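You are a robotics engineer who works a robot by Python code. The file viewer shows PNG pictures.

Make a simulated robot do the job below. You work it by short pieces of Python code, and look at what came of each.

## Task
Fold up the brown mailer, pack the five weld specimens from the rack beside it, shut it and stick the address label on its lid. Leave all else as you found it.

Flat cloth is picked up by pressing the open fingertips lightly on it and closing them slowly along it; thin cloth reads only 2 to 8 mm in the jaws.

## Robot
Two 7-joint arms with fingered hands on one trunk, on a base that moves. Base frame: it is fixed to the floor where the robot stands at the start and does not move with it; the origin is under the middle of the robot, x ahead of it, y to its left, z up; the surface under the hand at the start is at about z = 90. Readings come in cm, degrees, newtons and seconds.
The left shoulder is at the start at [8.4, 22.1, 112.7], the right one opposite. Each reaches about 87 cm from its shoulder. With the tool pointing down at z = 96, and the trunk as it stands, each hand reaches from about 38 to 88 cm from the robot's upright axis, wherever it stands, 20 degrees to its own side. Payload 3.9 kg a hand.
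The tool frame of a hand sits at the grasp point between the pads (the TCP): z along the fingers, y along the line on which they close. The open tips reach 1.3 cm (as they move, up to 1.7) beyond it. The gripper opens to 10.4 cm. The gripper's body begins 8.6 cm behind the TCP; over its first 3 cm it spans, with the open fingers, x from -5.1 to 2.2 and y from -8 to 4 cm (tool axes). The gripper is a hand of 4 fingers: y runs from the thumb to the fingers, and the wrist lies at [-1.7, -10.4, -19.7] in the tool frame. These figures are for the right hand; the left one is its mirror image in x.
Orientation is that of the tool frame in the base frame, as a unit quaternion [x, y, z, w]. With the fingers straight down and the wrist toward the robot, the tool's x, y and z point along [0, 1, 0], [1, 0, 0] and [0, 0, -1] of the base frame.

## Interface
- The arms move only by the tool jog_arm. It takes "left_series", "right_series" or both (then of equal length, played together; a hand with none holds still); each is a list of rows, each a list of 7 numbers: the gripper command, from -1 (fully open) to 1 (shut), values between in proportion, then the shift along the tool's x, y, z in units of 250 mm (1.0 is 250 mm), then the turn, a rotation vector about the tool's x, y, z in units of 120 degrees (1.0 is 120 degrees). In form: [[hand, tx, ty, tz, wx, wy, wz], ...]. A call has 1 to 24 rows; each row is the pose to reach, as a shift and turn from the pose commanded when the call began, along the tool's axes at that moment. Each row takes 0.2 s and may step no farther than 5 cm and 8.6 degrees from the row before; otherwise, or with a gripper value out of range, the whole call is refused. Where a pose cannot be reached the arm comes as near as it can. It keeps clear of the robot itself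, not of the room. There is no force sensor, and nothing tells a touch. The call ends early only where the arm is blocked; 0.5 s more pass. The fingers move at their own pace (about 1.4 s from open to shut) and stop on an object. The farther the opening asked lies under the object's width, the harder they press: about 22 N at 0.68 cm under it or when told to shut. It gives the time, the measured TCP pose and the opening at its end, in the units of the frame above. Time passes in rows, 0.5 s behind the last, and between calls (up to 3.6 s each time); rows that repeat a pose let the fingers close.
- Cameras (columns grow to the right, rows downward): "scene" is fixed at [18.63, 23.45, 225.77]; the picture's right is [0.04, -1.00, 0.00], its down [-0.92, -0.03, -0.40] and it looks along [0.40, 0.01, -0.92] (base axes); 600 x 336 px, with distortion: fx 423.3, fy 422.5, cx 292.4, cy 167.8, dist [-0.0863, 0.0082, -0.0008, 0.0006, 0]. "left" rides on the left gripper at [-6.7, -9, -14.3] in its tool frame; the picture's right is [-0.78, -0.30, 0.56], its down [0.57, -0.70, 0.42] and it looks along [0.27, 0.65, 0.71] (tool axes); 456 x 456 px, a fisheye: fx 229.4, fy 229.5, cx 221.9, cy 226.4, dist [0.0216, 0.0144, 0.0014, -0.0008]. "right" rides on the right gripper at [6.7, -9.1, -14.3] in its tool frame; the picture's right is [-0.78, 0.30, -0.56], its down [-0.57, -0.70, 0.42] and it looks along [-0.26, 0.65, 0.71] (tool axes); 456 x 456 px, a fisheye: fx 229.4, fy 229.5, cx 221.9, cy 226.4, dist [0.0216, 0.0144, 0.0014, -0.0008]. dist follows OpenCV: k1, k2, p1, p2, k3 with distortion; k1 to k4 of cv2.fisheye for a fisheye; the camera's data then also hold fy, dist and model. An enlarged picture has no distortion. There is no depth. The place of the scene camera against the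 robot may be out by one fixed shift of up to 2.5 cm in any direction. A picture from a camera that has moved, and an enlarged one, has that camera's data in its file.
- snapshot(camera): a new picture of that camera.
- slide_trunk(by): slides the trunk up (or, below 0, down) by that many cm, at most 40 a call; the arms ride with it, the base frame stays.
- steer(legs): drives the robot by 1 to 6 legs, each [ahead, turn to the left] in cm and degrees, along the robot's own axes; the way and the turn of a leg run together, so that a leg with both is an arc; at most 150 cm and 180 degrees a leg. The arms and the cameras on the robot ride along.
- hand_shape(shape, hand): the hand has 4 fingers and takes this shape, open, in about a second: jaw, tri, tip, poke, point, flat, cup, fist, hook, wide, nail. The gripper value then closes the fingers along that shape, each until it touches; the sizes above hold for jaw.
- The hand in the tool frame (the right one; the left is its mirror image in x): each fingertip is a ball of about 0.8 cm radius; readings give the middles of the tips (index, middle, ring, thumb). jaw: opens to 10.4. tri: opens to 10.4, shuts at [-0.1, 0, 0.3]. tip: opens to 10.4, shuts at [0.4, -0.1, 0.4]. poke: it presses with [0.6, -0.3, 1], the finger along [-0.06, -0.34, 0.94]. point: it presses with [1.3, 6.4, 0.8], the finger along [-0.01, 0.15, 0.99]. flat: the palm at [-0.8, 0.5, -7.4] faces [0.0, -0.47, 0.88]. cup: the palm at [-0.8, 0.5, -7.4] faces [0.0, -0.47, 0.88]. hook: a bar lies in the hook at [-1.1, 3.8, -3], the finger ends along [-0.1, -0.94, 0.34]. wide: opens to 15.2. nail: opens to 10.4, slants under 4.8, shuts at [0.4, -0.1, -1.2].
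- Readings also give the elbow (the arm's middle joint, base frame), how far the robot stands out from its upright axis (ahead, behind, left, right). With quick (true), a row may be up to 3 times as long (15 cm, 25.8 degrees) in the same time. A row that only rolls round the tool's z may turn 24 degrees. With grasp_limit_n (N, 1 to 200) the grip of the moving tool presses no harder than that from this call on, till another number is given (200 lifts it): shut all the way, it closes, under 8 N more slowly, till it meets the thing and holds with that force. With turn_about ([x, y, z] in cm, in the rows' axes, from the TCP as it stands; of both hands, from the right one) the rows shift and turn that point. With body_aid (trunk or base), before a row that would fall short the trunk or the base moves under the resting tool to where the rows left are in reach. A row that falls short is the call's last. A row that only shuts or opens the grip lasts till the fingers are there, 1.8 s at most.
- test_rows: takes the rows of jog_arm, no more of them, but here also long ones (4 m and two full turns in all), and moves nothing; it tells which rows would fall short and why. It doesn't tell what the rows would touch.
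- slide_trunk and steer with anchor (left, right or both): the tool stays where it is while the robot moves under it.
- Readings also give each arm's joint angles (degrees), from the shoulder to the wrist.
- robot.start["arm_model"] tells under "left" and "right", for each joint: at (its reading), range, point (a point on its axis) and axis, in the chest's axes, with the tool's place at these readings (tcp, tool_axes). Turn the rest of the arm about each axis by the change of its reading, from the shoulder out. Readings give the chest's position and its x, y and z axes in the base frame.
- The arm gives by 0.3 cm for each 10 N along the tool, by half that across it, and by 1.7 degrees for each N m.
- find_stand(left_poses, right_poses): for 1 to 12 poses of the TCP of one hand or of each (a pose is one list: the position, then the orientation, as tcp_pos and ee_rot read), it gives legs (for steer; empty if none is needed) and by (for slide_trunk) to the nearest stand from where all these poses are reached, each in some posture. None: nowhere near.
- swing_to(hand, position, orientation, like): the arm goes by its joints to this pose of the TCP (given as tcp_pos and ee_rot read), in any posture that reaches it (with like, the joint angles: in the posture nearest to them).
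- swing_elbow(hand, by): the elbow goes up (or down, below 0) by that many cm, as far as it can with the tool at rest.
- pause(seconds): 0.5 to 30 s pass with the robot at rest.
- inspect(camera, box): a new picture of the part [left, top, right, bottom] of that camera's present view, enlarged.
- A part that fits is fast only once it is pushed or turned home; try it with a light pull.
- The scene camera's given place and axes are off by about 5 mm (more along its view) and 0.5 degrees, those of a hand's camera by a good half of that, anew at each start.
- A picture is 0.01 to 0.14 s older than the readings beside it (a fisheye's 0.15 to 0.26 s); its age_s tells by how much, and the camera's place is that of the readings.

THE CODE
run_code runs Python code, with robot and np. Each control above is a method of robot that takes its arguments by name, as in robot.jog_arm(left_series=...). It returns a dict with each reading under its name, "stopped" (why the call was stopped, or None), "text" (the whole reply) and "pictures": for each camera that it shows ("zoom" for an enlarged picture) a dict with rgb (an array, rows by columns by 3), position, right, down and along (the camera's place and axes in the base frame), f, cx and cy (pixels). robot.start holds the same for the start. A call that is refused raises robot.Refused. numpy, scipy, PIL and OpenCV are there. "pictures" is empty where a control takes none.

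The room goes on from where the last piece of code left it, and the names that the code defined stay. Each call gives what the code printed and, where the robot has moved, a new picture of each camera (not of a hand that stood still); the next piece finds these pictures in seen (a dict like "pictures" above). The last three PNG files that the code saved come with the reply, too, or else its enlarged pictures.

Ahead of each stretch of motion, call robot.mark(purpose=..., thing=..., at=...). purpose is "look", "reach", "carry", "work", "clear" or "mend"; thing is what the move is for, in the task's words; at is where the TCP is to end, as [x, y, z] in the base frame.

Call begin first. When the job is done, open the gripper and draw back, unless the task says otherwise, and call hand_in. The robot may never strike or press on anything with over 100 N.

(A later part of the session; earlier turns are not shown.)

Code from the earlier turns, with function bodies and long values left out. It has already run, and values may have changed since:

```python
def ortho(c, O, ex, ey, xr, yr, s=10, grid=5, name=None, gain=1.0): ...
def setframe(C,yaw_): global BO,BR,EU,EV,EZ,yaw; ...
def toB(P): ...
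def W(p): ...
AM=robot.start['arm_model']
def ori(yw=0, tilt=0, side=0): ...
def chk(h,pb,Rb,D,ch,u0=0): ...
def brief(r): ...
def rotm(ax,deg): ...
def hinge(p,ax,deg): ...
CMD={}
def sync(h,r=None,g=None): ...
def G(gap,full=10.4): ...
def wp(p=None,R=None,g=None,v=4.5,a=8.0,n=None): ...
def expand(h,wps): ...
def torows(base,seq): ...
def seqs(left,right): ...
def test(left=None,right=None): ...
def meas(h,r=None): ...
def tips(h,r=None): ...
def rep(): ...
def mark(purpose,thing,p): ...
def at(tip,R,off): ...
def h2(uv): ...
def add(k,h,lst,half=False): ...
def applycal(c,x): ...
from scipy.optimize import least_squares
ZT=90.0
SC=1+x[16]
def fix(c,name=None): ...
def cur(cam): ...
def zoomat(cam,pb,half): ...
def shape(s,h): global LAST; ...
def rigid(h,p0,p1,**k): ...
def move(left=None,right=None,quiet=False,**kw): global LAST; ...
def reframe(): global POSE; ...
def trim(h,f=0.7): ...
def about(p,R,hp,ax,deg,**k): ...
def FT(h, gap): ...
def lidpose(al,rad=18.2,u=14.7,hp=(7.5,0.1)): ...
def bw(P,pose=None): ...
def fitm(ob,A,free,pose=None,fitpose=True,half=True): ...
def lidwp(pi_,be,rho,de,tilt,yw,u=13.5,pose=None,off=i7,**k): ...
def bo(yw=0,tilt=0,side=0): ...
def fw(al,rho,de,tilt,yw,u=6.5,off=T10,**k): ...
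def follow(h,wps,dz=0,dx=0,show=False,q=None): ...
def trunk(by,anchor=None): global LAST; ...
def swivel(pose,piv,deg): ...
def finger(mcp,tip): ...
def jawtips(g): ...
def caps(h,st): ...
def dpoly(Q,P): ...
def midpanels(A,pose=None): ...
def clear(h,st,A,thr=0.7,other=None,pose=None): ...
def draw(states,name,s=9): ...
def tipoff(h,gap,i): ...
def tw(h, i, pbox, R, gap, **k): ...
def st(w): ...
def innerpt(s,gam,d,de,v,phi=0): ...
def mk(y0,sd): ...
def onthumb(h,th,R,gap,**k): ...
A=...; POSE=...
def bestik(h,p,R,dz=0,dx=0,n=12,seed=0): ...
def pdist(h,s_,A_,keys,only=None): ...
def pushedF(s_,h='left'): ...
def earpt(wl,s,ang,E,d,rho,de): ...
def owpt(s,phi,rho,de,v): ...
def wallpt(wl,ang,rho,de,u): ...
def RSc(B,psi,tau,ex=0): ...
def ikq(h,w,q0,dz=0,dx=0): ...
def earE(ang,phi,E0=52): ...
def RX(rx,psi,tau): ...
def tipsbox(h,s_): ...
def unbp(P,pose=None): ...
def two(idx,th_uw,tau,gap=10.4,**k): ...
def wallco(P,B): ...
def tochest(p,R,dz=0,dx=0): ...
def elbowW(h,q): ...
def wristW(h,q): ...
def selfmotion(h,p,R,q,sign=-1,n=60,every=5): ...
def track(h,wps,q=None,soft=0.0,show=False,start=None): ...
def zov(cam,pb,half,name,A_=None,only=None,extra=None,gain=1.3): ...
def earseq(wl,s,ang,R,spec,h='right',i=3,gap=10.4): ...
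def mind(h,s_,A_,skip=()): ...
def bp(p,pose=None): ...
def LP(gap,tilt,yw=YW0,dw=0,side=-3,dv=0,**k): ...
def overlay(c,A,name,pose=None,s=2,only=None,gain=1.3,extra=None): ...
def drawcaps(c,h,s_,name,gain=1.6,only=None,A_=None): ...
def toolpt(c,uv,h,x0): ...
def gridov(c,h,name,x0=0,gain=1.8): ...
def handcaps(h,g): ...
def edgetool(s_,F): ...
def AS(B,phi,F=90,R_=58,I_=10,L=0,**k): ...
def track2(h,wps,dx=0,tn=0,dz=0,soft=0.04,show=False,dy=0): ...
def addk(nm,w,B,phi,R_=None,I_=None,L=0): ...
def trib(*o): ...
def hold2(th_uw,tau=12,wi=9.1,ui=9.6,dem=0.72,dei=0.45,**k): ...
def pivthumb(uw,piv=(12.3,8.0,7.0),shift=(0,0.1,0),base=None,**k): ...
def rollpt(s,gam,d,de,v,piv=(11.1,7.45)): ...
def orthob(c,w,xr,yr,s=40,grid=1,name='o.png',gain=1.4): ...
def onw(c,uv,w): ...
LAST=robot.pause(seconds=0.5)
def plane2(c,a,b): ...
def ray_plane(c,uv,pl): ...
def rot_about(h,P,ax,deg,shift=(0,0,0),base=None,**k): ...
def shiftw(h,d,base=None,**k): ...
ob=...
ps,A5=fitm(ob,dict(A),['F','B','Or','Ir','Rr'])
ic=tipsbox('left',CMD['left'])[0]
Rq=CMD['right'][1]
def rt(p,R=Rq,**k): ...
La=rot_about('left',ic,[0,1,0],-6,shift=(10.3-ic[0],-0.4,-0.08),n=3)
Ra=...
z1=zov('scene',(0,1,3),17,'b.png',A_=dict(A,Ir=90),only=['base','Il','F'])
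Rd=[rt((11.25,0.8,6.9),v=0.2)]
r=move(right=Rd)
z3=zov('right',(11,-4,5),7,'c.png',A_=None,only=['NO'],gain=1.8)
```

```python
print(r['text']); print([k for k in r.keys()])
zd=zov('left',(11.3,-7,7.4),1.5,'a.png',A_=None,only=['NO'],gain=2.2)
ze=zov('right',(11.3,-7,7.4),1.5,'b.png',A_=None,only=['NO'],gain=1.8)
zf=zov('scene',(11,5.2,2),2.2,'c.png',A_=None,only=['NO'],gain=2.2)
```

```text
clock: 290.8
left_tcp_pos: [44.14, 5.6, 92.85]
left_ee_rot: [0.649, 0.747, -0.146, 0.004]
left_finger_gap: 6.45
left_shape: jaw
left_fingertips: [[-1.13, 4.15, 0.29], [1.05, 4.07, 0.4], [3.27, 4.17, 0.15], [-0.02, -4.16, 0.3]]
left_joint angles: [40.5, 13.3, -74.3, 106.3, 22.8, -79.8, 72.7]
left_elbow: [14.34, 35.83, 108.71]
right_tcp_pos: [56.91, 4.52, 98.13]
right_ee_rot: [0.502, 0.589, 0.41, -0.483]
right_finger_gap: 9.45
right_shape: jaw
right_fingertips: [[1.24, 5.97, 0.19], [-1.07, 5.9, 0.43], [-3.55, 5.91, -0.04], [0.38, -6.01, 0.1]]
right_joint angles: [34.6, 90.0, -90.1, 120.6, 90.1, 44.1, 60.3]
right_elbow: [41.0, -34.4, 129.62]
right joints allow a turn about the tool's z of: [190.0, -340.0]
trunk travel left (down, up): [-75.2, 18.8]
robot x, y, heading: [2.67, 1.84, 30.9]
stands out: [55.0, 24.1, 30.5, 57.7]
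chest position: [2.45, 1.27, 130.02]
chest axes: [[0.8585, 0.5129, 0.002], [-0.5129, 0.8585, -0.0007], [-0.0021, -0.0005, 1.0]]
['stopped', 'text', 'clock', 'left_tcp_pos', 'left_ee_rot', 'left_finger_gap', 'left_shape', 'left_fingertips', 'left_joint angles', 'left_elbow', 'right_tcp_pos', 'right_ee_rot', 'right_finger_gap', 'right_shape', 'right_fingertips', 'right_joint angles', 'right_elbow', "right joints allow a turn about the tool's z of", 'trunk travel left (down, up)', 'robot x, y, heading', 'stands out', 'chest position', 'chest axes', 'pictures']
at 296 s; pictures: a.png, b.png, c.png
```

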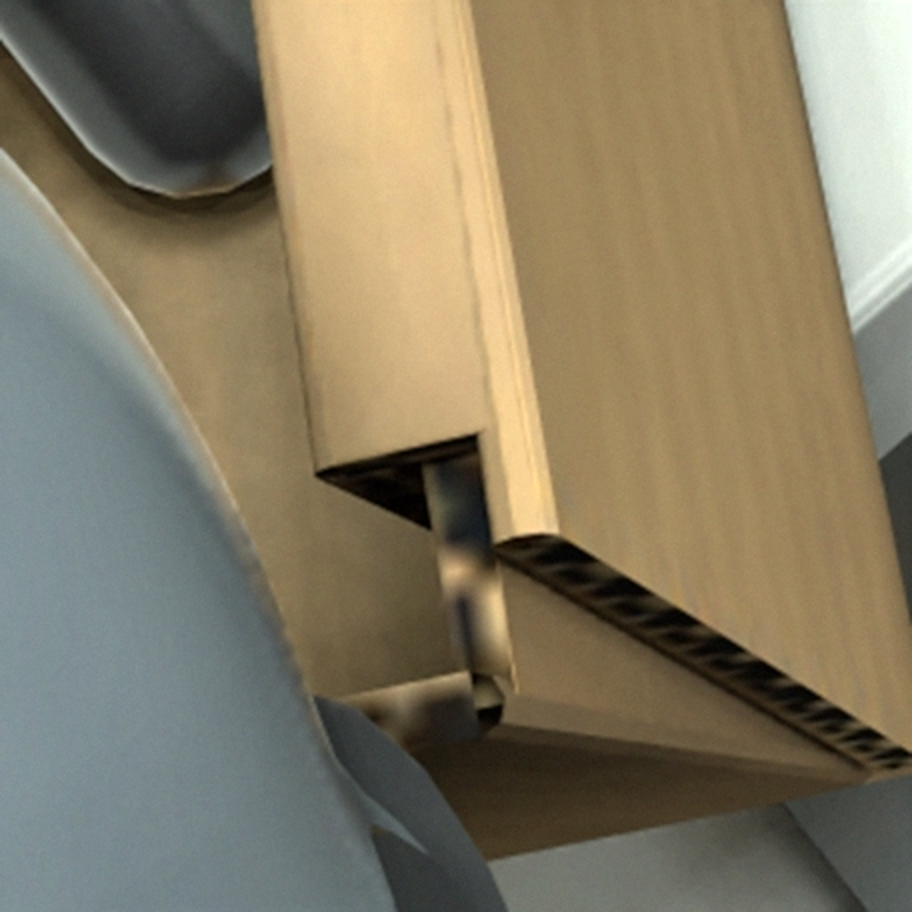

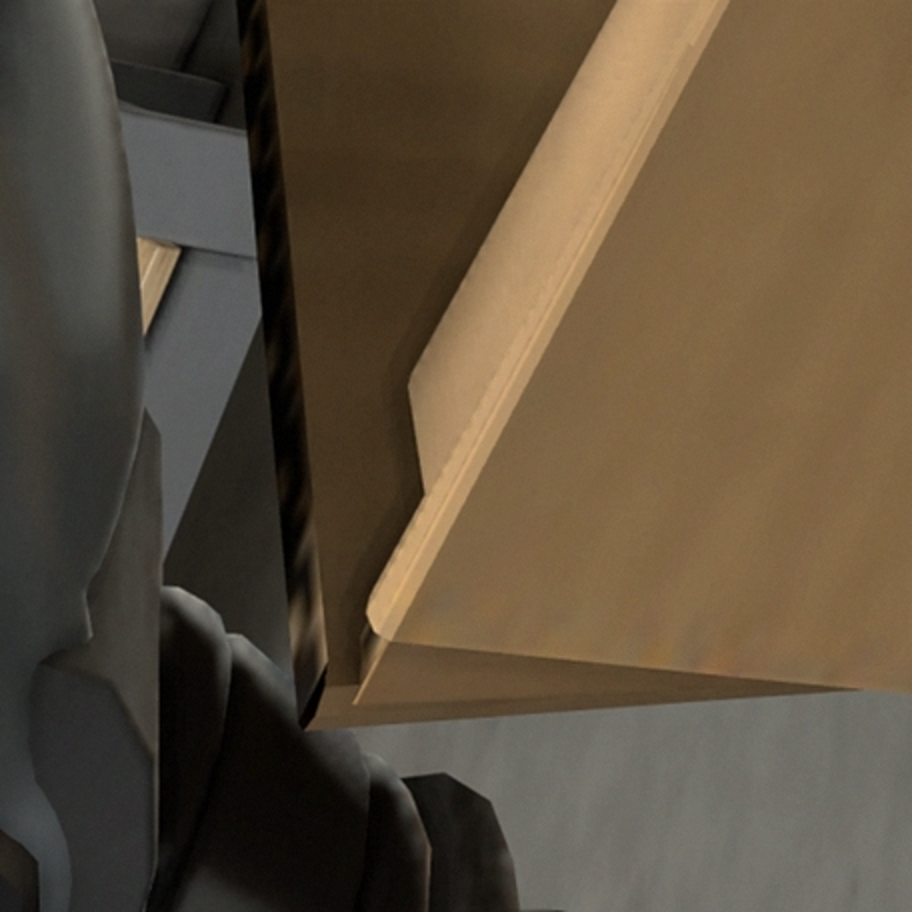

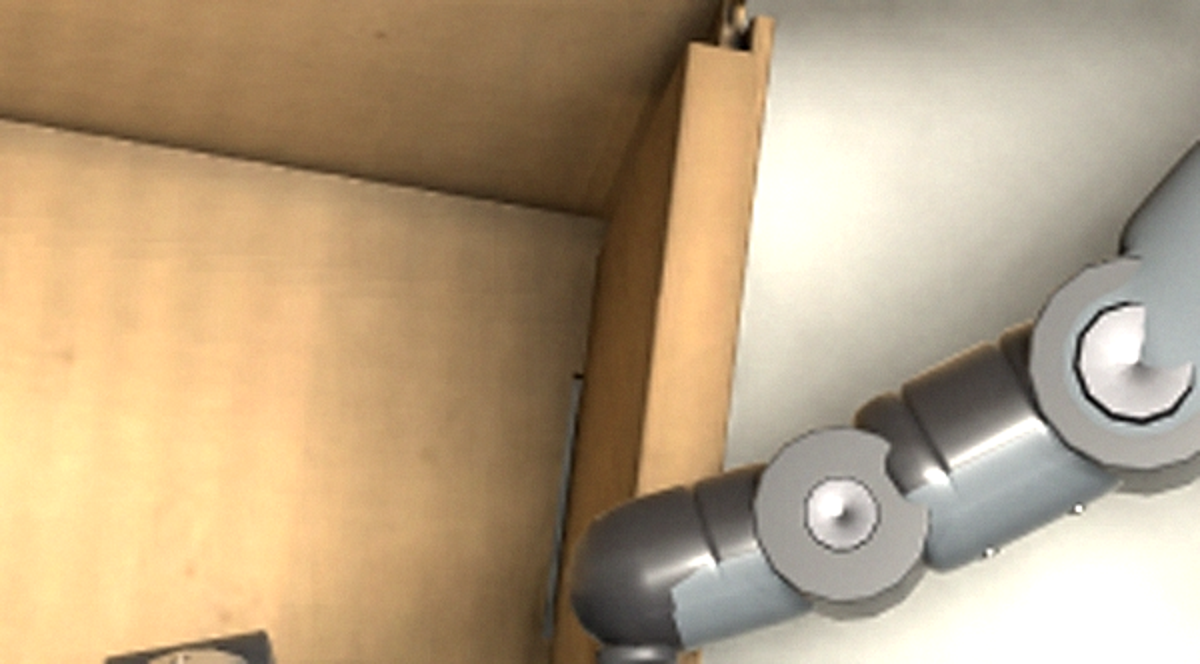

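```python
Ru=[rt((11.25,0.8,8.2)),rt((12.0,0.5,10.2)),rt((14.5,0.0,12.0))]
for w_ in Ru: print(clear('right',st(w_),A,0.4))
Lu=[wp(n=3),shiftw('left',(-0.3,0,0.7)),shiftw('left',(-1.3,0.3,1.8)),shiftw('left',(-3,0.6,4.0))]
mark('clear','mailer right side wall',Ru[-1]['p'])
r=move(left=Lu,right=Ru)
zf=zov('scene',(10.8,0,3),7,'a.png',A_=None,only=['NO'],gain=1.8)
z2=zov('left',(11,-1,4),8,'b.png',A_=None,only=['NO'],gain=1.8)
z1=zov('scene',(0,1,3),17,'c.png',A_=dict(A,Ir=90),only=['base','Il','F'])
```

```text
thT/Ir:-0.8 thT/Rr:-0.8 thT/Or:-0.1


t 298.5
 left p[ 2.22 -2.57  6.31] err[-0.04  0.01  0.05] rot[ 0.29 -0.    0.42] gap 6.53 q[43, 17, -69, 111, 29, -83, 70]
    tool tips [[-0.95, 4.02, 0.41], [1.05, 4.07, 0.4], [3.27, 4.17, 0.15], [-0.02, -4.16, 0.3]]
    box tips [[4.17, 0.92, 5.2], [2.26, 1.37, 4.79], [0.12, 1.97, 4.56], [1.26, -6.58, 6.97]]
 right p[12.73  4.92 12.35] err[-0.1   0.12  0.02] rot[-0.26  0.14  0.45] gap 9.74 q[33, 102, -90, 129, 87, 46, 62]
    tool tips [[1.24, 5.97, 0.19], [-1.07, 5.9, 0.43], [-3.55, 5.91, -0.04], [-0.02, -5.99, 0.14]]
    box tips [[13.5, 10.82, 13.7], [13.75, 10.77, 11.39], [14.73, 10.65, 9.07], [11.37, -0.91, 12.12]]
at 300 s; pictures: scene, right, left, a.png, b.png, c.png
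```

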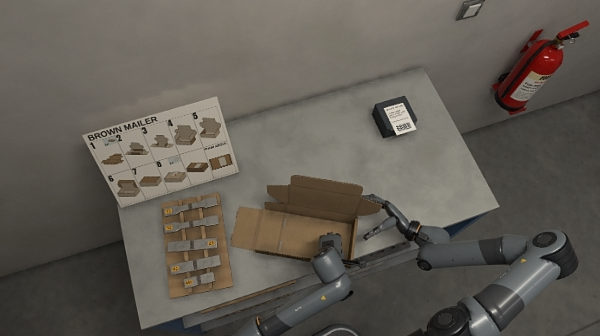

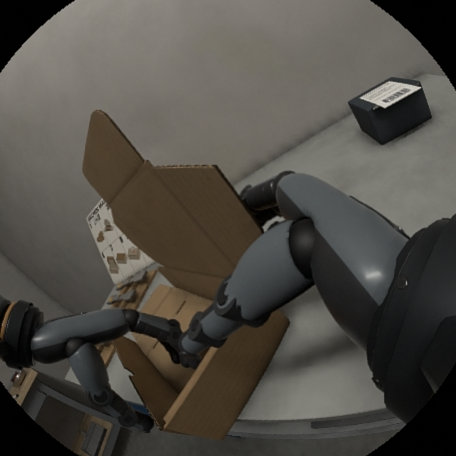

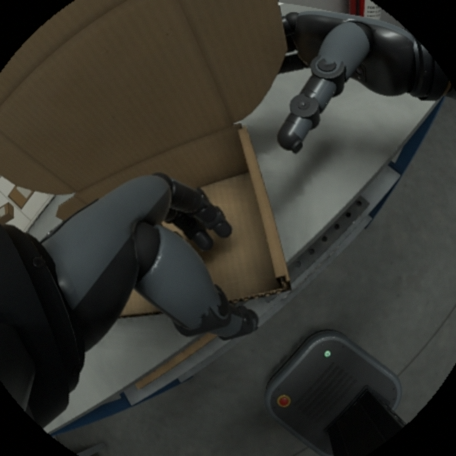

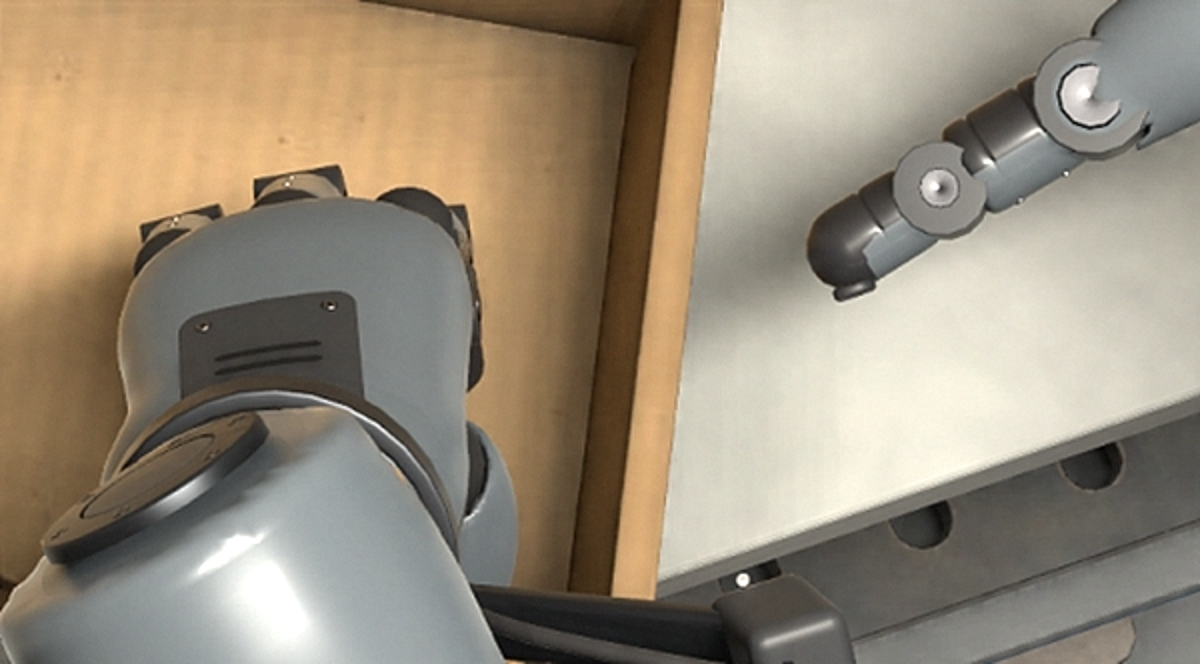

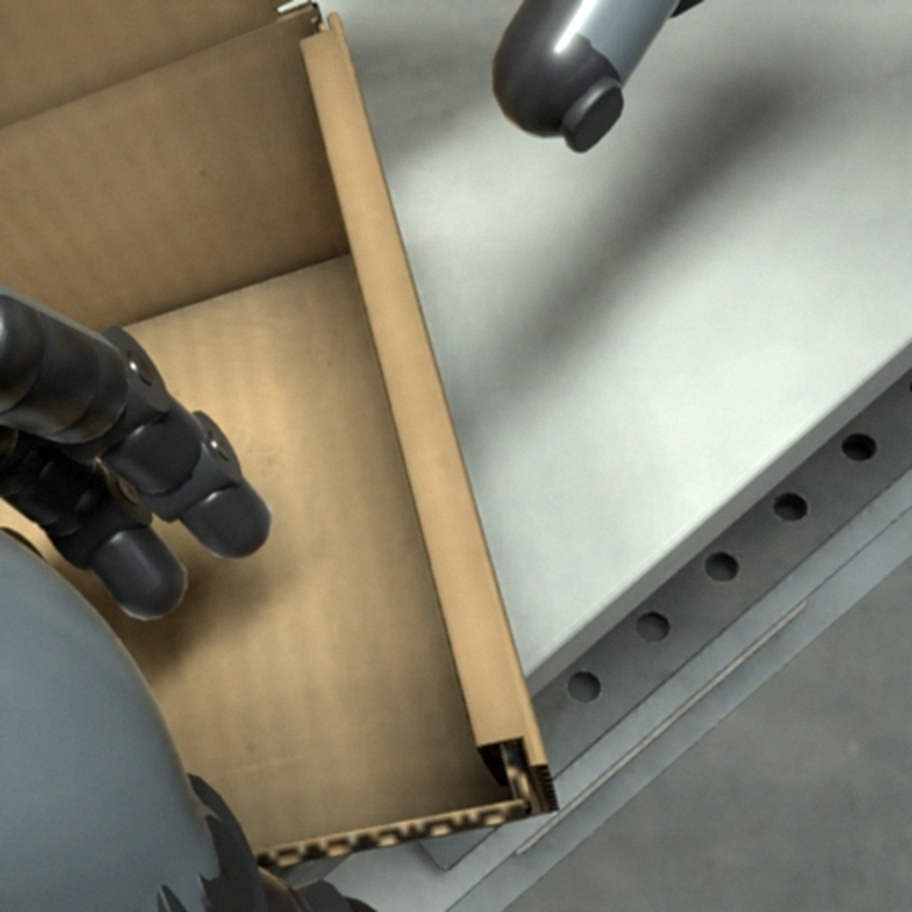

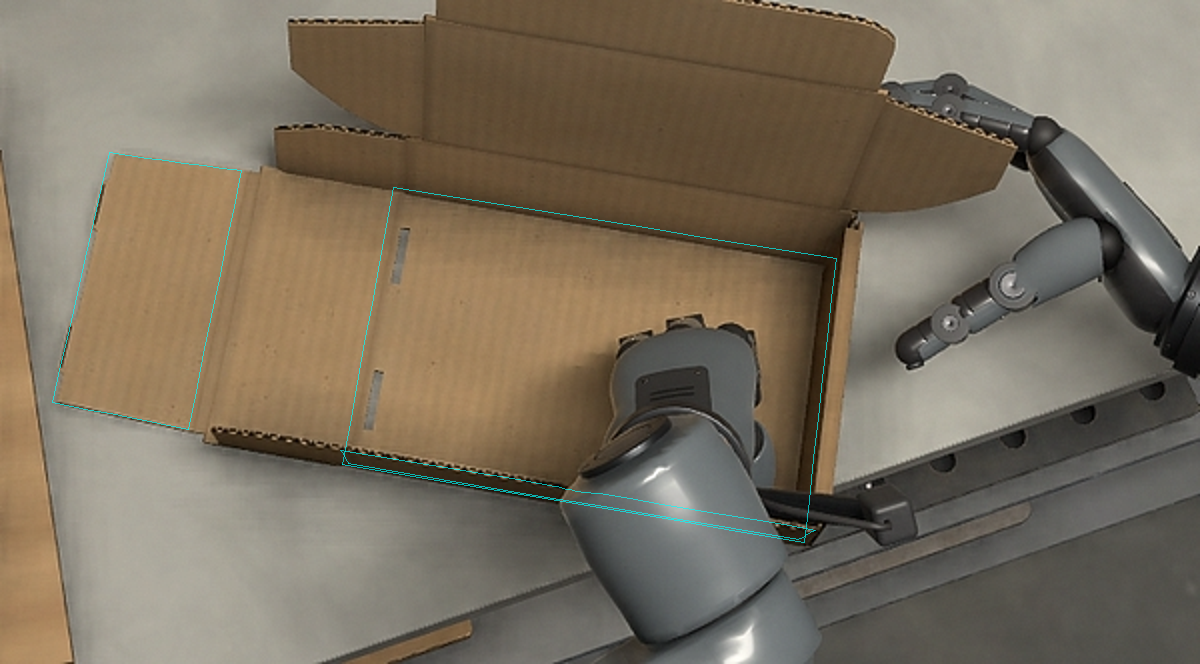

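```python
ob=[(z1,'slotl1',None,(401,256)),(z1,'slotl-1',None,(374,400)),(z1,'Il',1,(57,404)),(z1,'Il',2,(114,155)),(z1,'Ol',2,(262,167)),(z1,'Ol',1,(204,443)),
    (z1,'Or',2,(862,222)),(z1,'EFl',2,(213,436)),(z1,'EBl',2,(275,134)),(z2,'Or',1,(540,765)),(z2,'Or',0,(557,810)),(z2,'F',2,(525,806)),(z2,'Or',2,(336,16))]
A.update(Rr=90,Ir=90)
ps,A5=fitm(ob,dict(A),['F','B','Or']); POSE[:]=ps; A.update(A5)
c=zoomat('scene',unbp(np.array([-38,16,1.])),24) if False else zoomat('scene',(-38,17,1),22)
ortho(c,W([0,0,ZT+0.8]),BR@np.array([1,0,0.]),BR@np.array([0,1,0.]),(-58,-20),(-6,36),s=22,grid=5,name='a.png',gain=1.2)
print('robot in work frame',toB([*LAST['robot x, y, heading'][:2],0]), 'chest',toB(LAST['chest position']))
print(AM['left']['range'],AM['right']['range'])
```

```text
pose [ -1.18   5.69 -28.48] {'F': 83.9, 'B': 87.4, 'Or': 90.6} res [0.06 0.04 0.04 0.05 0.01 0.06 0.15 0.36 0.3  0.14 0.16 0.4  0.1 ]
robot in work frame [ -6.73 -44.48   0.  ] chest [ -6.34 -44.59 129.87]
[[-66.0, 170.0], [-23.0, 147.0], [-147.0, 147.0], [2.0, 144.0], [-164.0, 164.0], [-115.0, 115.0], [-172.0, 172.0]] [[-66.0, 170.0], [-23.0, 147.0], [-147.0, 147.0], [2.0, 144.0], [-164.0, 164.0], [-115.0, 115.0], [-172.0, 172.0]]
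at 302 s; pictures: a.png
```

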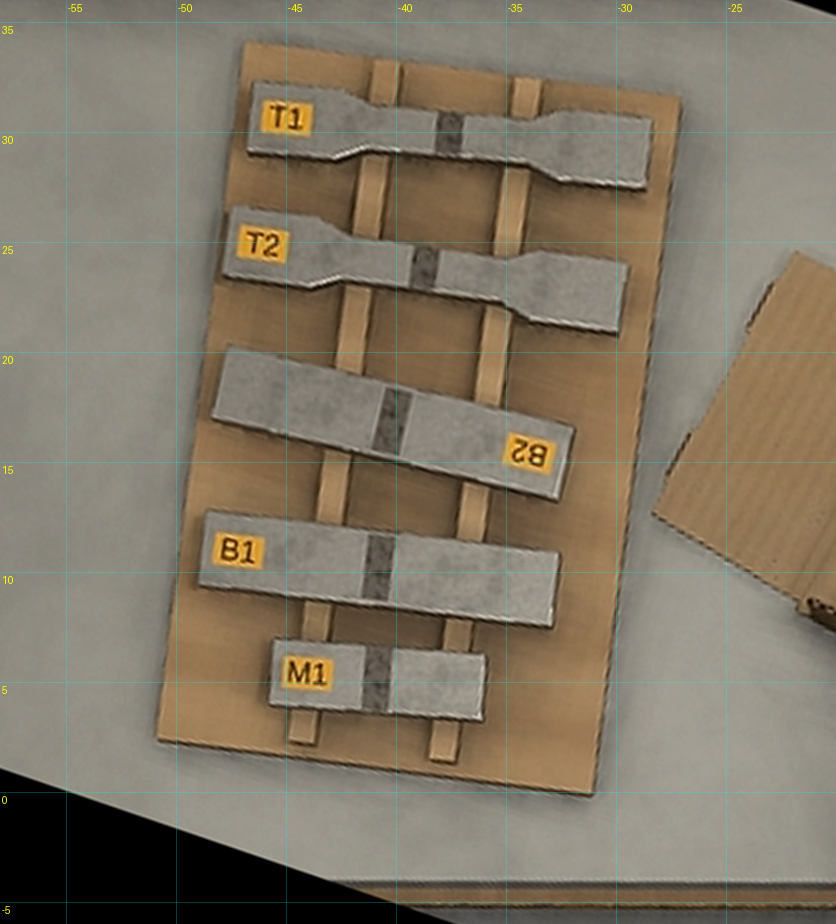

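```python
import contextlib
@contextlib.contextmanager
def atpose(ps):
    keep=list(POSE); POSE[:]=list(ps)
    try: yield
    finally: POSE[:]=keep
def Rbox(R): return rotm([0,0,1],-POSE[2])@R
def tcpw(pbox,R,gap,**k): return wp(bp(pbox),R,G(gap),**k)
def roofA(T,A_=None,ph=90):
    return dict(A if A_ is None else A_,EFl=90,EBl=90,Ol=ph,Rl=T*0.52,Il=T*0.48)
def roofpt(T,d,de,v):
    t1=np.radians(T*0.52); t=np.radians(T); P=np.array([-11.7+0.67*np.sin(t1),v,7.5+0.67*np.cos(t1)])
    return P+d*np.array([np.sin(t),0,np.cos(t)])+de*np.array([-np.cos(t),0,np.sin(t)])
def roofpose(T,psi,thumb,d=5.3,x0=None):
    # thumb on the outer wall, leading finger on the roof; hand yawed psi, then turned about the box's v axis
    t=np.radians(T); n=np.array([-np.cos(t),0,np.sin(t)]); e=np.array([np.sin(t),0,np.cos(t)]); P=roofpt(T,0,0,0)
    def mk(x):
        R=rotm([0,0,1],POSE[2])@rotm([0,1,0],x[0])@ori(0,0,0) if False else rotm([0,0,1],POSE[2])@rotm([0,1,0],90-x[0])@rotm([0,0,1],psi)@ori(0,90,0)
        return tw('left',3,thumb,R,float(np.clip(x[1],0,10.4)))
    def f(x):
        Tt=tipsbox('left',st(mk(x)))[:3]-P; dn=Tt@n; wgt=np.exp(-(dn-dn.min())/0.3); wgt/=wgt.sum()
        return [dn@wgt-0.85,(Tt@e)@wgt-d]
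    s=least_squares(f,[90-0.6*T,6] if x0 is None else x0); return mk(s.x),s.x
def trk(h,wps,q=None,start=None):
    o,q=track(h,wps,q=q,soft=0.04,start=start); return o,q
def seqR():
    return dict(pinch=[tcpw((11.4,-0.8,4.5),bo(90,8,0),2)],pin=[tcpw((2,-1.1,13),bo(90,20,0),10.4),tw('right',3,(-2.3,-1.1,1),bo(90,35,0),10.4),tw('right',3,(-2.3,-1.1,1),bo(90,20,0),9.4)],
       swing=[tw('right',3,(-2.3,-1.1,1),bo(90,36,0),10.4),tw('right',3,(-2.3,-1.1,1),bo(70,30,0),3),tw('right',3,(-2.3,-1.1,1),bo(20,25,20),1)],
       push=[tw('right',0,(-9,3.5,1.6),bo(15,0,15),0)])
def seqL():
    S=dict(ears=[tw('left',0,(-17.5,8.8,5),bo(-20,10,-25),10.4),tw('left',0,(-15.6,3.2,5),bo(0,5,-35),10.4),tw('left',0,(-12.3,5,5),bo(0,0,-52),8.4)],
       under=[tw('left',0,(-22,2,12),bo(-10,30,-25),8.4),tw('left',3,(-19,-12,4),bo(-28,70,0),10.4),tw('left',3,(-17.5,-10,-1.2),bo(-28,80,0),10.4),tw('left',3,(-17.5,-5.3,-1),bo(-28,80,0),10.4)],
       up=[tw('left',3,owpt(-1,ph,5.6,0.9,-5),bo(-30,80,0),10.4) for ph in (30,60,90)],roof=[])
    x=None
    for T,psi,wt in ((0,-40,5.6),(30,-50,5.6),(60,-65,5.4),(90,-80,5),(120,-88,4.2),(150,-90,3.2),(178,-90,2.8)):
        w_,x=roofpose(T,psi,(-12.6,-4.3,wt),x0=x); S['roof'].append(w_)
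    return S
for ps in ([2.5,3.5,12],[6,3.5,12],[2.5,4.5,20],[2.5,3,4]):
    print('POSE',ps)
    Rs0=[tcpw((22,-1,13),RX(0,0,0) if False else CMD['right'][1],10.4),tcpw((13,-0.8,15),bo(90,8,0),7),tcpw((11.4,-0.8,4.5),bo(90,8,0),2)]
    o,q=trk('right',Rs0); print(' R approach',min(o),np.round(q).astype(int)); s0=st(Rs0[-1])
    with atpose(ps):
        for k,w_ in seqR().items():
            o,q=trk('right',w_,q,s0); s0=st(w_[-1]); print(' R',k,min(o),np.round(q).astype(int))
        q=None; s0=None
        for k,w_ in seqL().items():
            o,q=trk('left',w_,q,s0); s0=st(w_[-1]); print(' L',k,min(o),np.round(q).astype(int), o if k=='roof' else '')
```

```text
POSE [2.5, 3.5, 12]
 R approach 3 [ 11  95 -52 119 -53  14 114]
 R pinch 30 [ 24  78 -49  86 -49  65  77]
 R pin 45 [ 29  62 -57  93 -51  50  86]
 R swing 27 [-10  60 -39 117 -30 -11  94]
 R push 21 [ 43  67 -81 122  20 -38  82]
 L ears 17 [  2  35 -50 119   3 -33  88] 
 L under 12 [   1   37  -61   90 -130  -64  152] 
 L up 22 [   5   36  -63  100 -122  -57  141] 
 L roof -31.5 [ 146  -17 -147   94  -93  -35  172] [23, 16, 10, 12, 14, 16, 18, 17, 16, 14, 11, 8, 3, -0.4, -2.3, -4.8, -8.5, -12.9, -15.9, -19.8, -23.3, -27.3, -31.5]
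POSE [6, 3.5, 12]
 R approach 3 [ 11  95 -52 119 -53  14 114]
 R pinch 30 [ 21  80 -47  84 -47  68  73]
 R pin 47 [ 25  65 -54  94 -49  52  82]
 R swing 27 [-16  61 -32 117 -25  -6  88]
 R push 20 [ 40  73 -79 124  21 -34  80]
 L ears 19 [  4  31 -54 117  -3 -35  92] 
 L under 13 [   5   33  -66   88 -127  -65  147] 
 L up 27 [   8   31  -67   97 -120  -58  136] 
 L roof -35.1 [ 152  -23 -147   89  -93  -36  172] [27, 20, 14, 16, 18, 20, 22, 22, 21, 20, 18, 15, 10, 4, -0.9, -3.4, -7.6, -13.0, -17.0, -21.8, -25.3, -29.7, -35.1]
POSE [2.5, 4.5, 20]
 R approach 3 [ 11  95 -52 119 -53  14 114]
 R pinch 30 [ 32  71 -53  76 -52  74  73]
 R pin 41 [ 32  59 -57  88 -51  58  82]
 R swing 32 [ -4  64 -42 112 -30  -1  97]
 R push 24 [  64   70 -104  120   16  -25   91]
 L ears 17 [ -2  33 -53 119 -15 -37 103] 
 L under 12 [   2   33  -67   89 -122  -71  140] 
 L up 34 [   6   31  -68   98 -117  -64  130] 
 L roof -0.3 [  70   37  -84   96 -101   50  172] [34, 27, 20, 23, 25, 28, 30, 30, 30, 30, 29, 29, 28, 26, 19, 19, 17, 16, 10, 7, 3, 1, -0.3]
POSE [2.5, 3, 4]
 R approach 3 [ 11  95 -52 119 -53  14 114]
 R pinch 29 [ 16  83 -46  95 -46  55  81]
 R pin 38 [ 27  64 -57  97 -51  41  90]
 R swing 25 [-14  54 -37 119 -31 -20  91]
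 R push 20 [ 28  61 -65 122  18 -49  78]
 L ears 18 [  8  38 -49 117  22 -31  74] 
 L under 13 [-30  -6 -23  89 -35  55  20] 
 L up 17 [-33  -6 -32 100 -38  44  21] 
 L roof 18 [ 70  38 -86  91 -88  50 146] [18, 19, 21, 24, 28, 31, 35, 40, 45, 44, 43, 42, 42, 43, 44, 45, 46, 48, 49, 43, 37, 31, 26]
at 302 s; pictures: none, as the robot has not moved
```

```python
from scipy.optimize import brentq
def twop(h,i,Pi,Pth,zp,**k):
    Pi=np.array(Pi,float); Pth=np.array(Pth,float); D=(Pi-Pth)*SC; L=np.linalg.norm(D)
    f=lambda g:np.linalg.norm(tipoff(h,g,i)-tipoff(h,g,3))-L
    gap=10.4 if f(10.4)<=0 else (0 if f(0)>=0 else brentq(f,0,10.4))
    a=tipoff(h,gap,i)-tipoff(h,gap,3); a/=np.linalg.norm(a); b=D/L
    def fr(a,z):
        z=np.array(z,float); z=z-a*(a@z); z/=np.linalg.norm(z); return np.c_[a,z,np.cross(a,z)]
    R=rotm([0,0,1],POSE[2])@fr(b,zp)@fr(a,[0,0,1]).T
    return tw(h,3,Pth,R,gap,**k)
def gapof(w): return round(10.4*(1-w['g'])/2,2)
def zdir(yaw,pitch): # pointing direction: yaw from +v toward -u, pitch below the horizontal
    y,p=np.radians([yaw,pitch]); return np.array([-np.sin(y)*np.cos(p),np.cos(y)*np.cos(p),-np.sin(p)])
def eB(E,d=6.0,rho=4.8,de=0.85): return earpt('B',-1,A['B'],E,d,rho,de)
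def eF(E,d=5.5,rho=3.8,de=0.85): return earpt('F',-1,A['F'],E,d,rho,de)
def earsL():
    S=[]
    def byidx(P,yw,sd,tl=5,**k): return tw('left',0,P,bo(yw,tl,sd),10.4,**k)
    S+=[(byidx((-22,9.3,7.5),-20,-25),0,0),(byidx((-19,9.3,5.2),-20,-25),0,0),(byidx(eB(0,de=1.2),-20,-25),0,0)]
    S+=[(byidx(eB(E),yw,sd,v=1.6),E,0) for E,yw,sd in ((15,-20,-27),(30,-19,-29),(45,-17,-32),(60,-12,-35))]
    S+=[(byidx(eB(62),-2,-37,a=5),62,0)]
    S+=[(twop('left',0,eB(Eb,db),eF(Ef,df),zdir(-90,p),v=1.6),Eb,Ef) for Eb,db,Ef,df,p in ((56,5.3,12,5.4,51),(54,4.4,28,5.2,49),(58,3.6,44,4.5,46),(72,2.9,66,3.3,42),(92,2.6,92,2.8,38))]
    return S
PINL=np.array([-2.6,-1.1,0.75])
def pinR(mid,zy=90,**k): return twop('right',1,mid,PINL,zdir(zy,60),**k)
PT=[3.0,3.2,8.0]
with atpose(PT):
    Rp=tw('right',3,PINL,bo(90,42,0),10.4)
    print('pin up',np.round(tipsbox('right',st(Rp)),1).tolist(),clear('right',st(Rp),dict(A,EFl=92,EBl=92),0.8))
    for w_,Eb,Ef in earsL(): print(Eb,Ef,gapof(w_),np.round(tipsbox('left',st(w_))[[0,2,3]],1).tolist(),clear('left',st(w_),dict(A,EBl=Eb,EFl=Ef),0.5,other=st(Rp)))
    Le=st(earsL()[-1][0])
    for tl,gp in ((42,10.4),(36,10.4),(30,10.4),(24,10.4),(22,9.3),(24,9.2)):
        w_=tw('right',3,PINL,bo(90,tl,0),gp); print(tl,gp,np.round(tipsbox('right',st(w_))[:3],1).tolist(),clear('right',st(w_),dict(A,EFl=92,EBl=92),0.5,other=Le))
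```

```text
pin up [[-11.6, -2.3, 8.5], [-11.7, -0.0, 8.5], [-11.4, 2.4, 8.8], [-2.6, -1.1, 0.7]] wrist/Rr:-0.4 wrist/Or:-0.4 thT/base:-0.3 wrist/Ir:-0.2 thT/table:-0.1 cam/F:0.1 cam/Or:0.4 cam/Rr:0.4 cam/Ir:0.4
0 0 10.4 [[-22.0, 9.3, 7.5], [-26.1, 10.8, 5.9], [-26.8, -1.6, 6.3]] 
0 0 10.4 [[-19.0, 9.3, 5.2], [-23.1, 10.8, 3.6], [-23.8, -1.6, 4.0]] 
0 0 10.4 [[-17.5, 8.9, 4.8], [-21.6, 10.3, 3.2], [-22.3, -2.0, 3.7]] idxM/EBl:0.2 idxT/EBl:0.2
15 0 10.4 [[-17.5, 6.9, 4.9], [-21.6, 8.4, 3.2], [-22.3, -4.0, 3.7]] idxT/EBl:-0.1 idxM/EBl:0.1
30 0 10.4 [[-17.1, 5.4, 5.0], [-21.2, 6.8, 3.1], [-21.6, -5.6, 3.8]] idxT/EBl:-0.1 idxM/EBl:0.3
45 0 10.4 [[-16.3, 4.0, 5.1], [-20.3, 5.2, 2.9], [-20.4, -7.2, 3.8]] idxT/EBl:-0.1
60 0 10.4 [[-15.2, 2.9, 5.1], [-19.2, 3.7, 2.8], [-18.2, -8.6, 3.8]] thT/EFl:-0.3 thI/EFl:-0.2 idxT/EBl:-0.1 thM/EFl:-0.1
62 0 10.4 [[-15.1, 2.8, 5.1], [-19.0, 2.9, 2.6], [-16.0, -9.1, 3.8]] thM/EFl:-0.2 idxT/EBl:-0.1 thI/EFl:0.0 thT/EFl:0.2
56 12 9.95 [[-15.2, 3.8, 5.1], [-19.0, 4.1, 2.5], [-17.0, -7.6, 3.9]] thM/EFl:-0.2 thI/EFl:-0.2 thT/EFl:-0.1 idxT/EBl:-0.1
54 28 9.39 [[-14.8, 4.6, 5.0], [-18.5, 4.9, 2.4], [-16.5, -6.2, 4.1]] thT/EFl:-0.1 idxT/EBl:-0.1 thI/EFl:0.2 thM/EFl:0.3
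58 44 8.95 [[-14.1, 5.1, 5.0], [-17.7, 5.2, 2.2], [-15.3, -5.4, 4.1]] thT/EFl:-0.1 idxT/EBl:-0.1
72 66 8.84 [[-13.2, 5.2, 5.0], [-16.5, 5.1, 1.9], [-13.6, -5.2, 4.2]] thT/EFl:-0.1 idxT/EBl:-0.1
92 92 8.54 [[-12.3, 5.0, 5.0], [-15.3, 4.8, 1.7], [-12.3, -5.0, 4.2]] thT/EFl:-0.1 idxT/EBl:-0.1
42 10.4 [[-11.6, -2.3, 8.5], [-11.7, -0.0, 8.5], [-11.4, 2.4, 8.8]] wrist/Rr:-0.4 wrist/Or:-0.4 thT/base:-0.3 wrist/Ir:-0.2 thT/table:-0.1 cam/F:0.1 cam/Or:0.4 cam/Rr:0.4 cam/Ir:0.4
36 10.4 [[-12.4, -2.3, 7.5], [-12.4, -0.0, 7.5], [-12.2, 2.4, 7.8]] thT/base:-0.3 thT/table:-0.1 idxT/EFl:0.3 ringT/EBl:0.3
30 10.4 [[-13.1, -2.3, 6.4], [-13.1, -0.0, 6.4], [-12.9, 2.4, 6.8]] thT/base:-0.3 thT/table:-0.1 idxM/EFl:0.1 idxT/EFl:0.2 ringT/EBl:0.5 ringT/o_idxM:1.3 ringT/o_idxT:1.4
24 10.4 [[-13.6, -2.3, 5.3], [-13.6, -0.0, 5.3], [-13.4, 2.4, 5.7]] thT/base:-0.3 thT/table:-0.1 idxM/EFl:-0.0 ringT/o_idxM:1.2 ringT/o_idxT:1.2 idxT/o_thI:1.3 idxT/o_thT:1.4 idxT/o_thM:1.4 ringM/o_idxM:1.4
22 9.3 [[-12.7, -2.2, 4.6], [-12.7, -0.0, 4.5], [-12.6, 2.3, 4.9]] idxM/EFl:-0.6 thT/base:-0.3 ringM/EBl:-0.2 thT/table:-0.1 idxT/EFl:0.0 ringT/EBl:0.1 idxP/EFl:0.3 midM/EBl:0.4 ringT/o_idxT:1.1
24 9.2 [[-12.5, -2.2, 4.9], [-12.5, -0.0, 4.9], [-12.3, 2.3, 5.2]] idxM/EFl:-0.6 thT/base:-0.3 ringM/EBl:-0.3 idxT/EFl:-0.3 ringT/EBl:-0.1 thT/table:-0.1 midM/EBl:0.3 midT/EBl:0.4 midM/EFl:0.4
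at 302 s; pictures: none, as the robot has not moved
```

```python
def earsL():
    S=[]
    def byidx(P,yw,sd,tl=5,**k): return tw('left',0,P,bo(yw,tl,sd),10.4,**k)
    S+=[(byidx((-22,9.3,7.5),-20,-25),0,0),(byidx((-19.3,9.5,5.4),-20,-25),0,0),(byidx(eB(0,de=1.3),-20,-25),0,0)]
    S+=[(byidx(eB(E),yw,sd,tl,v=1.7),E,0) for E,yw,sd,tl in ((15,-20,-27,5),(30,-21,-29,6),(45,-22,-31,8),(60,-24,-33,10),(73,-23,-35,12))]
    S+=[(byidx(eB(74),-9,-37,12,a=5),74,0)]
    S+=[(twop('left',0,eB(Eb,db),eF(Ef,df,rf),zdir(-90,p),v=1.7),Eb,Ef) for Eb,db,Ef,df,rf,p in ((66,5.0,12,5.3,2.9,51),(62,3.9,28,5.1,3.2,49),(64,3.1,45,4.4,3.5,46),(75,2.5,67,3.3,3.8,42),(91,2.2,91,2.8,3.8,39))]
    return S
PINL=np.array([-2.6,-0.5,0.7])
def pR(yw,tl,sd,gp,**k): return tw('right',3,PINL,bo(yw,tl,sd),gp,**k)
def md(h,wps,A_,start,skip=()):
    keep=CMD[h]; CMD[h]=start
    try: S_=expand(h,wps)
    finally: CMD[h]=keep
    return [mind(h,s_,A_,skip) for s_ in S_]
with atpose(PT):
    Rp=pR(90,38,0,10.4)
    print('pin up',np.round(tipsbox('right',st(Rp)),1).tolist(),clear('right',st(Rp),dict(A,EFl=92,EBl=92),0.8),'|',clear('right',st(Rp),dict(A,EFl=80,EBl=80),0.8))
    EL=earsL()
    for w_,Eb,Ef in EL[5:]: print(Eb,Ef,gapof(w_),np.round(tipsbox('left',st(w_))[[0,2,3]],1).tolist(),clear('left',st(w_),dict(A,EBl=Eb,EFl=Ef),0.5,other=st(Rp)))
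    print(md('left',[dict(EL[8][0],a=2)],dict(A,EBl=73,EFl=0),st(EL[7][0]),skip={('idxT','EBl'),('idxM','EBl')}))
    Le=st(EL[-1][0])
    for tl,gp in ((33,10.4),(29,10.0),(28,9.7),(27,9.5)):
        w_=pR(90,tl,0,gp); print(tl,gp,np.round(tipsbox('right',st(w_))[:3],1).tolist(),clear('right',st(w_),dict(A,EFl=90,EBl=90),0.5,other=Le))
    Rh=st(pR(90,28,0,9.7))
    for ph in (0,20,40,58):
        w_=tw('left',3,owpt(-1,ph,5.6,0.85,-5),bo(-30,80,0),10.4); print('up',ph,np.round(tipsbox('left',st(w_))[[0,3]],1).tolist(),clear('left',st(w_),dict(A,EFl=90,EBl=90,Ol=ph),0.8,other=Rh),'|R',clear('right',Rh,dict(A,EFl=90,EBl=90,Ol=ph),0.8))
    for a_ in ((90,38,0,10.4),(86,39,0,9.4),(76,38,2,7.5),(62,35,6,5),(45,32,12,2.5),(30,30,19,1),(15,28,26,1)):
        w_=pR(*a_); print('swing',a_,np.round(tipsbox('right',st(w_))[:3],1).tolist(),clear('right',st(w_),dict(A,EFl=86,EBl=86,Ol=60),0.8))
    Rs=st(w_); x=None
    for T,psi,wt in ((0,-40,5.6),(20,-46,5.6),(40,-54,5.6),(60,-64,5.4),(90,-78,5),(120,-87,4.2),(140,-90,3.6),(160,-90,3.0),(178,-90,2.8)):
        w_,x=roofpose(T,psi,(-12.6,-4.3,wt),x0=x); print('roof',T,np.round(x,1),np.round(tipsbox('left',st(w_))[:3],1).tolist(),clear('left',st(w_),roofA(T),0.5,other=Rs),'|R',clear('right',Rs,roofA(T),0.8))
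```

```text
pin up [[-12.2, -1.7, 7.8], [-12.2, 0.6, 7.8], [-11.9, 3.0, 8.1], [-2.6, -0.5, 0.7]] thT/base:-0.3 thT/table:-0.1 ringT/EBl:0.2 idxT/EFl:0.4 wrist/Rr:0.6 wrist/Or:0.6 wrist/Ir:0.6 | thT/base:-0.3 thT/table:-0.1 ringT/EBl:0.1 idxT/EFl:0.2 wrist/Rr:0.6 wrist/Or:0.6 wrist/Ir:0.6
45 0 10.4 [[-16.3, 4.0, 5.1], [-20.3, 5.6, 3.0], [-21.1, -6.8, 3.3]] idxT/EBl:-0.1 idxM/EBl:0.5
60 0 10.4 [[-15.2, 2.9, 5.1], [-19.0, 4.5, 2.9], [-20.1, -7.8, 3.0]] idxT/EBl:-0.1
73 0 10.4 [[-14.1, 2.2, 5.1], [-17.8, 3.7, 2.8], [-18.4, -8.7, 2.7]] idxT/EBl:-0.1 thT/EFl:-0.0 thI/EFl:0.1 thM/EFl:0.2
74 0 10.4 [[-14.0, 2.1, 5.1], [-17.9, 2.7, 2.7], [-15.4, -9.5, 2.7]] idxT/EBl:-0.1 thM/EFl:0.2 thK/EFl:0.3
66 12 9.85 [[-14.3, 3.5, 5.1], [-18.1, 4.3, 2.5], [-16.9, -7.5, 3.0]] thM/EFl:-0.2 thI/EFl:-0.1 thT/EFl:-0.1 idxT/EBl:-0.1
62 28 9.57 [[-14.1, 4.6, 5.0], [-17.8, 5.3, 2.4], [-16.4, -6.2, 3.5]] thT/EFl:-0.1 idxT/EBl:-0.1 thI/EFl:0.2 thM/EFl:0.3
64 45 9.19 [[-13.6, 5.3, 5.0], [-17.2, 5.6, 2.1], [-15.2, -5.3, 3.8]] thT/EFl:-0.1 idxT/EBl:-0.1
75 67 9.11 [[-13.0, 5.5, 5.0], [-16.3, 5.4, 1.9], [-13.6, -5.2, 4.2]] thT/EFl:-0.1 idxT/EBl:-0.1
91 91 8.97 [[-12.3, 5.5, 5.0], [-15.4, 5.2, 1.7], [-12.3, -5.1, 4.2]] thT/EFl:-0.1 idxT/EBl:-0.1
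[(-0.05, 'thI/EFl'), (-0.09, 'thI/EFl'), (-0.09, 'thM/EFl'), (-0.14, 'thM/EFl'), (-0.13, 'thM/EFl'), (-0.04, 'thM/EFl'), (0.06, 'thM/EFl'), (0.18, 'thM/EFl')]
33 10.4 [[-12.7, -1.7, 6.9], [-12.8, 0.6, 6.9], [-12.5, 3.0, 7.3]] thT/base:-0.3 thT/table:-0.1 ringT/EBl:0.1 idxT/EFl:0.2 idxM/EFl:0.5 ringT/o_idxM:1.3 ringT/o_idxT:1.4
29 10.0 [[-12.8, -1.7, 6.0], [-12.8, 0.6, 6.0], [-12.6, 3.0, 6.4]] thT/base:-0.3 idxT/EFl:-0.1 thT/table:-0.1 idxM/EFl:-0.1 ringT/EBl:-0.1 ringM/EBl:-0.0 midT/EBl:0.3 ringT/o_idxT:1.1 ringT/o_idxM:1.1
28 9.7 [[-12.6, -1.7, 5.7], [-12.6, 0.6, 5.7], [-12.4, 2.9, 6.1]] idxM/EFl:-0.4 idxT/EFl:-0.4 thT/base:-0.3 ringT/EBl:-0.3 ringM/EBl:-0.3 thT/table:-0.1 midT/EBl:0.1 midM/EBl:0.4 ringT/o_idxT:1.0
27 9.5 [[-12.5, -1.6, 5.5], [-12.5, 0.6, 5.4], [-12.3, 2.9, 5.8]] idxM/EFl:-0.5 idxT/EFl:-0.5 ringM/EBl:-0.4 ringT/EBl:-0.4 thT/base:-0.3 thT/table:-0.1 midT/EBl:-0.0 midM/EBl:0.2 ringT/o_idxT:1.0
up 0 [[-15.2, -3.6, 10.9], [-17.4, -5.0, -0.7]] thM/Ol:-0.8 thI/Ol:-0.7 thT/table:-0.6 thT/Ol:-0.5 thM/Rl:-0.3 thI/Rl:-0.1 thT/Rl:0.0 thM/Il:0.2 thI/Il:0.5 |R idxM/EFl:-0.4 idxT/EFl:-0.4 thT/base:-0.3 ringT/EBl:-0.3 ringM/EBl:-0.3 thT/table:-0.1 midT/EBl:0.1 midM/EBl:0.4
up 20 [[-15.1, -3.6, 12.9], [-17.4, -5.0, 1.2]] thM/Ol:-0.5 thI/Ol:-0.3 thM/Rl:-0.2 thT/Ol:-0.2 thI/Rl:-0.0 thM/Il:0.1 thT/Rl:0.2 thT/table:0.4 thI/Il:0.6 |R idxM/EFl:-0.4 idxT/EFl:-0.4 thT/base:-0.3 ringT/EBl:-0.3 ringM/EBl:-0.3 thT/table:-0.1 midT/EBl:0.1 midM/EBl:0.4
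up 40 [[-14.4, -3.6, 14.7], [-16.6, -5.0, 3.0]] thT/Ol:-0.1 thI/Ol:0.0 thM/Ol:0.1 thM/Rl:0.2 thI/Rl:0.3 thT/Rl:0.4 thM/Il:0.5 thI/Il:0.8 |R idxM/EFl:-0.4 idxT/EFl:-0.4 thT/base:-0.3 ringT/EBl:-0.3 ringM/EBl:-0.3 thT/table:-0.1 midT/EBl:0.1 midM/EBl:0.4
up 58 [[-13.3, -3.6, 16.1], [-15.5, -5.0, 4.4]] thT/Ol:-0.1 thI/Ol:0.3 thM/Ol:0.4 thI/Rl:0.6 thM/Rl:0.6 thT/Rl:0.8 |R idxM/EFl:-0.4 idxT/EFl:-0.4 thT/base:-0.3 ringT/EBl:-0.3 ringM/EBl:-0.3 thT/table:-0.1 midT/EBl:0.1 midM/EBl:0.4
swing (90, 38, 0, 10.4) [[-12.2, -1.7, 7.8], [-12.2, 0.6, 7.8], [-11.9, 3.0, 8.1]] thT/base:-0.3 thT/table:-0.1 ringT/EBl:0.0 idxT/EFl:0.1 wrist/Rr:0.6 wrist/Or:0.6 wrist/Ir:0.6 midT/EBl:0.7
swing (86, 39, 0, 9.4) [[-11.3, -1.0, 7.4], [-11.2, 1.2, 7.3], [-10.7, 3.5, 7.7]] thT/base:-0.3 thT/table:-0.1 wrist/Or:0.1 wrist/Rr:0.1 idxT/EFl:0.2 wrist/Ir:0.2 ringT/EBl:0.2 midT/EBl:0.3 cam/F:0.4
swing (76, 38, 2, 7.5) [[-9.8, 0.4, 6.1], [-9.3, 2.5, 6.0], [-8.5, 4.6, 6.3]] thT/base:-0.3 wrist/Or:-0.2 wrist/Rr:-0.2 thT/table:-0.1 wrist/Ir:0.0 wrist/EFr:0.1 flange/Ir:0.6 flange/Rr:0.6
swing (62, 35, 6, 5) [[-7.7, 1.6, 4.4], [-6.7, 3.4, 4.2], [-5.5, 5.1, 4.3]] thT/base:-0.3 wrist/Or:-0.3 wrist/Rr:-0.3 thT/table:-0.1 wrist/EFr:-0.1 wrist/Ir:-0.0 flange/Ir:0.3 flange/Rr:0.3 flange/EFr:0.5
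swing (45, 32, 12, 2.5) [[-5.3, 1.7, 2.9], [-4.0, 3.0, 2.5], [-2.4, 4.3, 2.4]] wrist/F:-0.4 thT/base:-0.3 wrist/Or:-0.3 wrist/EFr:-0.2 thT/table:-0.1 flange/F:-0.1 wrist/Rr:-0.1 wrist/Ir:-0.0 flange/Rr:0.1
swing (30, 30, 19, 1) [[-4.0, 1.3, 2.1], [-2.5, 2.2, 1.5], [-0.7, 3.0, 1.2]] flange/F:-1.6 thT/base:-0.3 thT/table:-0.1 ringT/base:0.2 ringT/table:0.4 midT/base:0.5 thI/base:0.5 wrist/F:0.6 thM/base:0.6
swing (15, 28, 26, 1) [[-3.4, 1.7, 2.0], [-1.8, 2.1, 1.2], [0.1, 2.4, 0.7]] flange/F:-1.5 thT/base:-0.3 ringT/base:-0.3 thT/table:-0.1 ringT/table:-0.1 midT/base:0.2 midT/table:0.4 thI/base:0.5 thM/base:0.6
roof 0 [95.9  6.3] [[-12.5, -4.8, 13.5], [-14.1, -3.5, 13.3], [-16.0, -2.4, 13.1]] idxT/Il:-0.2 thT/Ol:-0.1 thT/EFl:0.2 |R flange/F:-1.5 thT/base:-0.3 ringT/base:-0.3 thT/table:-0.1 ringT/table:-0.1 midT/base:0.2 midT/table:0.4 thI/base:0.5 thM/base:0.6
roof 20 [81.2  6.5] [[-10.6, -4.9, 13.4], [-12.0, -3.4, 13.6], [-13.8, -2.1, 13.9]] idxT/Il:-0.2 thT/Ol:-0.1 thT/EFl:0.2 |R flange/F:-1.5 thT/base:-0.3 ringT/base:-0.3 thT/table:-0.1 ringT/table:-0.1 midT/base:0.2 midT/table:0.4 thI/base:0.5 thM/base:0.6
roof 40 [66.4  6.6] [[-8.7, -5.0, 12.7], [-9.8, -3.3, 13.2], [-11.3, -1.8, 13.9]] idxT/Il:-0.2 thT/Ol:-0.1 thT/EFl:0.2 |R flange/F:-1.5 thT/base:-0.3 ringT/base:-0.3 thT/table:-0.1 ringT/table:-0.1 midT/base:0.2 midT/table:0.4 thI/base:0.5 thM/base:0.6
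roof 60 [52.1  6.6] [[-7.1, -5.1, 11.4], [-7.9, -3.2, 12.0], [-8.9, -1.4, 12.8]] idxT/Il:-0.2 thT/Ol:-0.1 thT/EFl:0.2 |R flange/F:-1.5 thT/base:-0.3 ringT/base:-0.3 thT/table:-0.1 ringT/table:-0.1 midT/base:0.2 midT/table:0.4 thI/base:0.5 thM/base:0.6
roof 90 [31.5  6.2] [[-5.8, -5.2, 8.7], [-6.1, -3.2, 9.1], [-6.5, -1.1, 9.8]] idxT/Il:-0.2 thT/Ol:-0.1 midT/Il:0.2 thT/EFl:0.2 |R flange/F:-1.5 thT/base:-0.3 ringT/base:-0.3 thT/table:-0.1 ringT/table:-0.1 midT/base:0.2 midT/table:0.4 thI/base:0.5 thM/base:0.6
roof 120 [15.4  5.2] [[-6.1, -5.2, 5.8], [-6.1, -3.2, 5.9], [-6.2, -1.1, 6.4]] thT/Ol:-0.1 idxT/Il:-0.1 midT/Il:-0.0 thT/EFl:0.2 ringT/Il:0.3 |R flange/F:-1.5 thT/base:-0.3 ringT/base:-0.3 thT/table:-0.1 ringT/table:-0.1 midT/base:0.2 midT/table:0.4 thI/base:0.5 thM/base:0.6
roof 140 [6.6 4.1] [[-7.0, -5.2, 4.1], [-7.0, -3.2, 4.1], [-7.0, -1.1, 4.5]] thT/Ol:-0.1 midT/Il:-0.1 idxT/Il:-0.1 ringT/Il:0.2 thT/EFl:0.2 |R flange/F:-1.5 thT/base:-0.3 ringT/base:-0.3 thT/table:-0.1 ringT/table:-0.1 midT/base:0.2 midT/table:0.4 thI/base:0.5 thM/base:0.6
roof 160 [-1.2  2.6] [[-8.4, -5.1, 2.8], [-8.4, -3.2, 2.8], [-8.4, -1.2, 3.2]] thT/Ol:-0.1 midT/Il:-0.0 idxT/Il:-0.0 ringT/Il:0.1 thT/EFl:0.2 |R flange/F:-1.5 thT/base:-0.3 ringT/base:-0.3 thT/table:-0.1 ringT/table:-0.1 midT/base:0.2 midT/table:0.4 thI/base:0.5 thM/base:0.6
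roof 178 [-12.8   1.1] [[-10.0, -5.0, 2.1], [-10.0, -3.2, 2.1], [-9.9, -1.3, 2.5]] thT/Ol:-0.1 midT/Il:-0.0 idxT/Il:-0.0 ringT/Il:0.1 thT/EFl:0.2 |R flange/F:-1.5 thT/base:-0.3 ringT/base:-0.3 thT/table:-0.1 ringT/table:-0.1 midT/base:0.2 midT/table:0.4 thI/base:0.5 thM/base:0.6
at 302 s; pictures: none, as the robot has not moved
```

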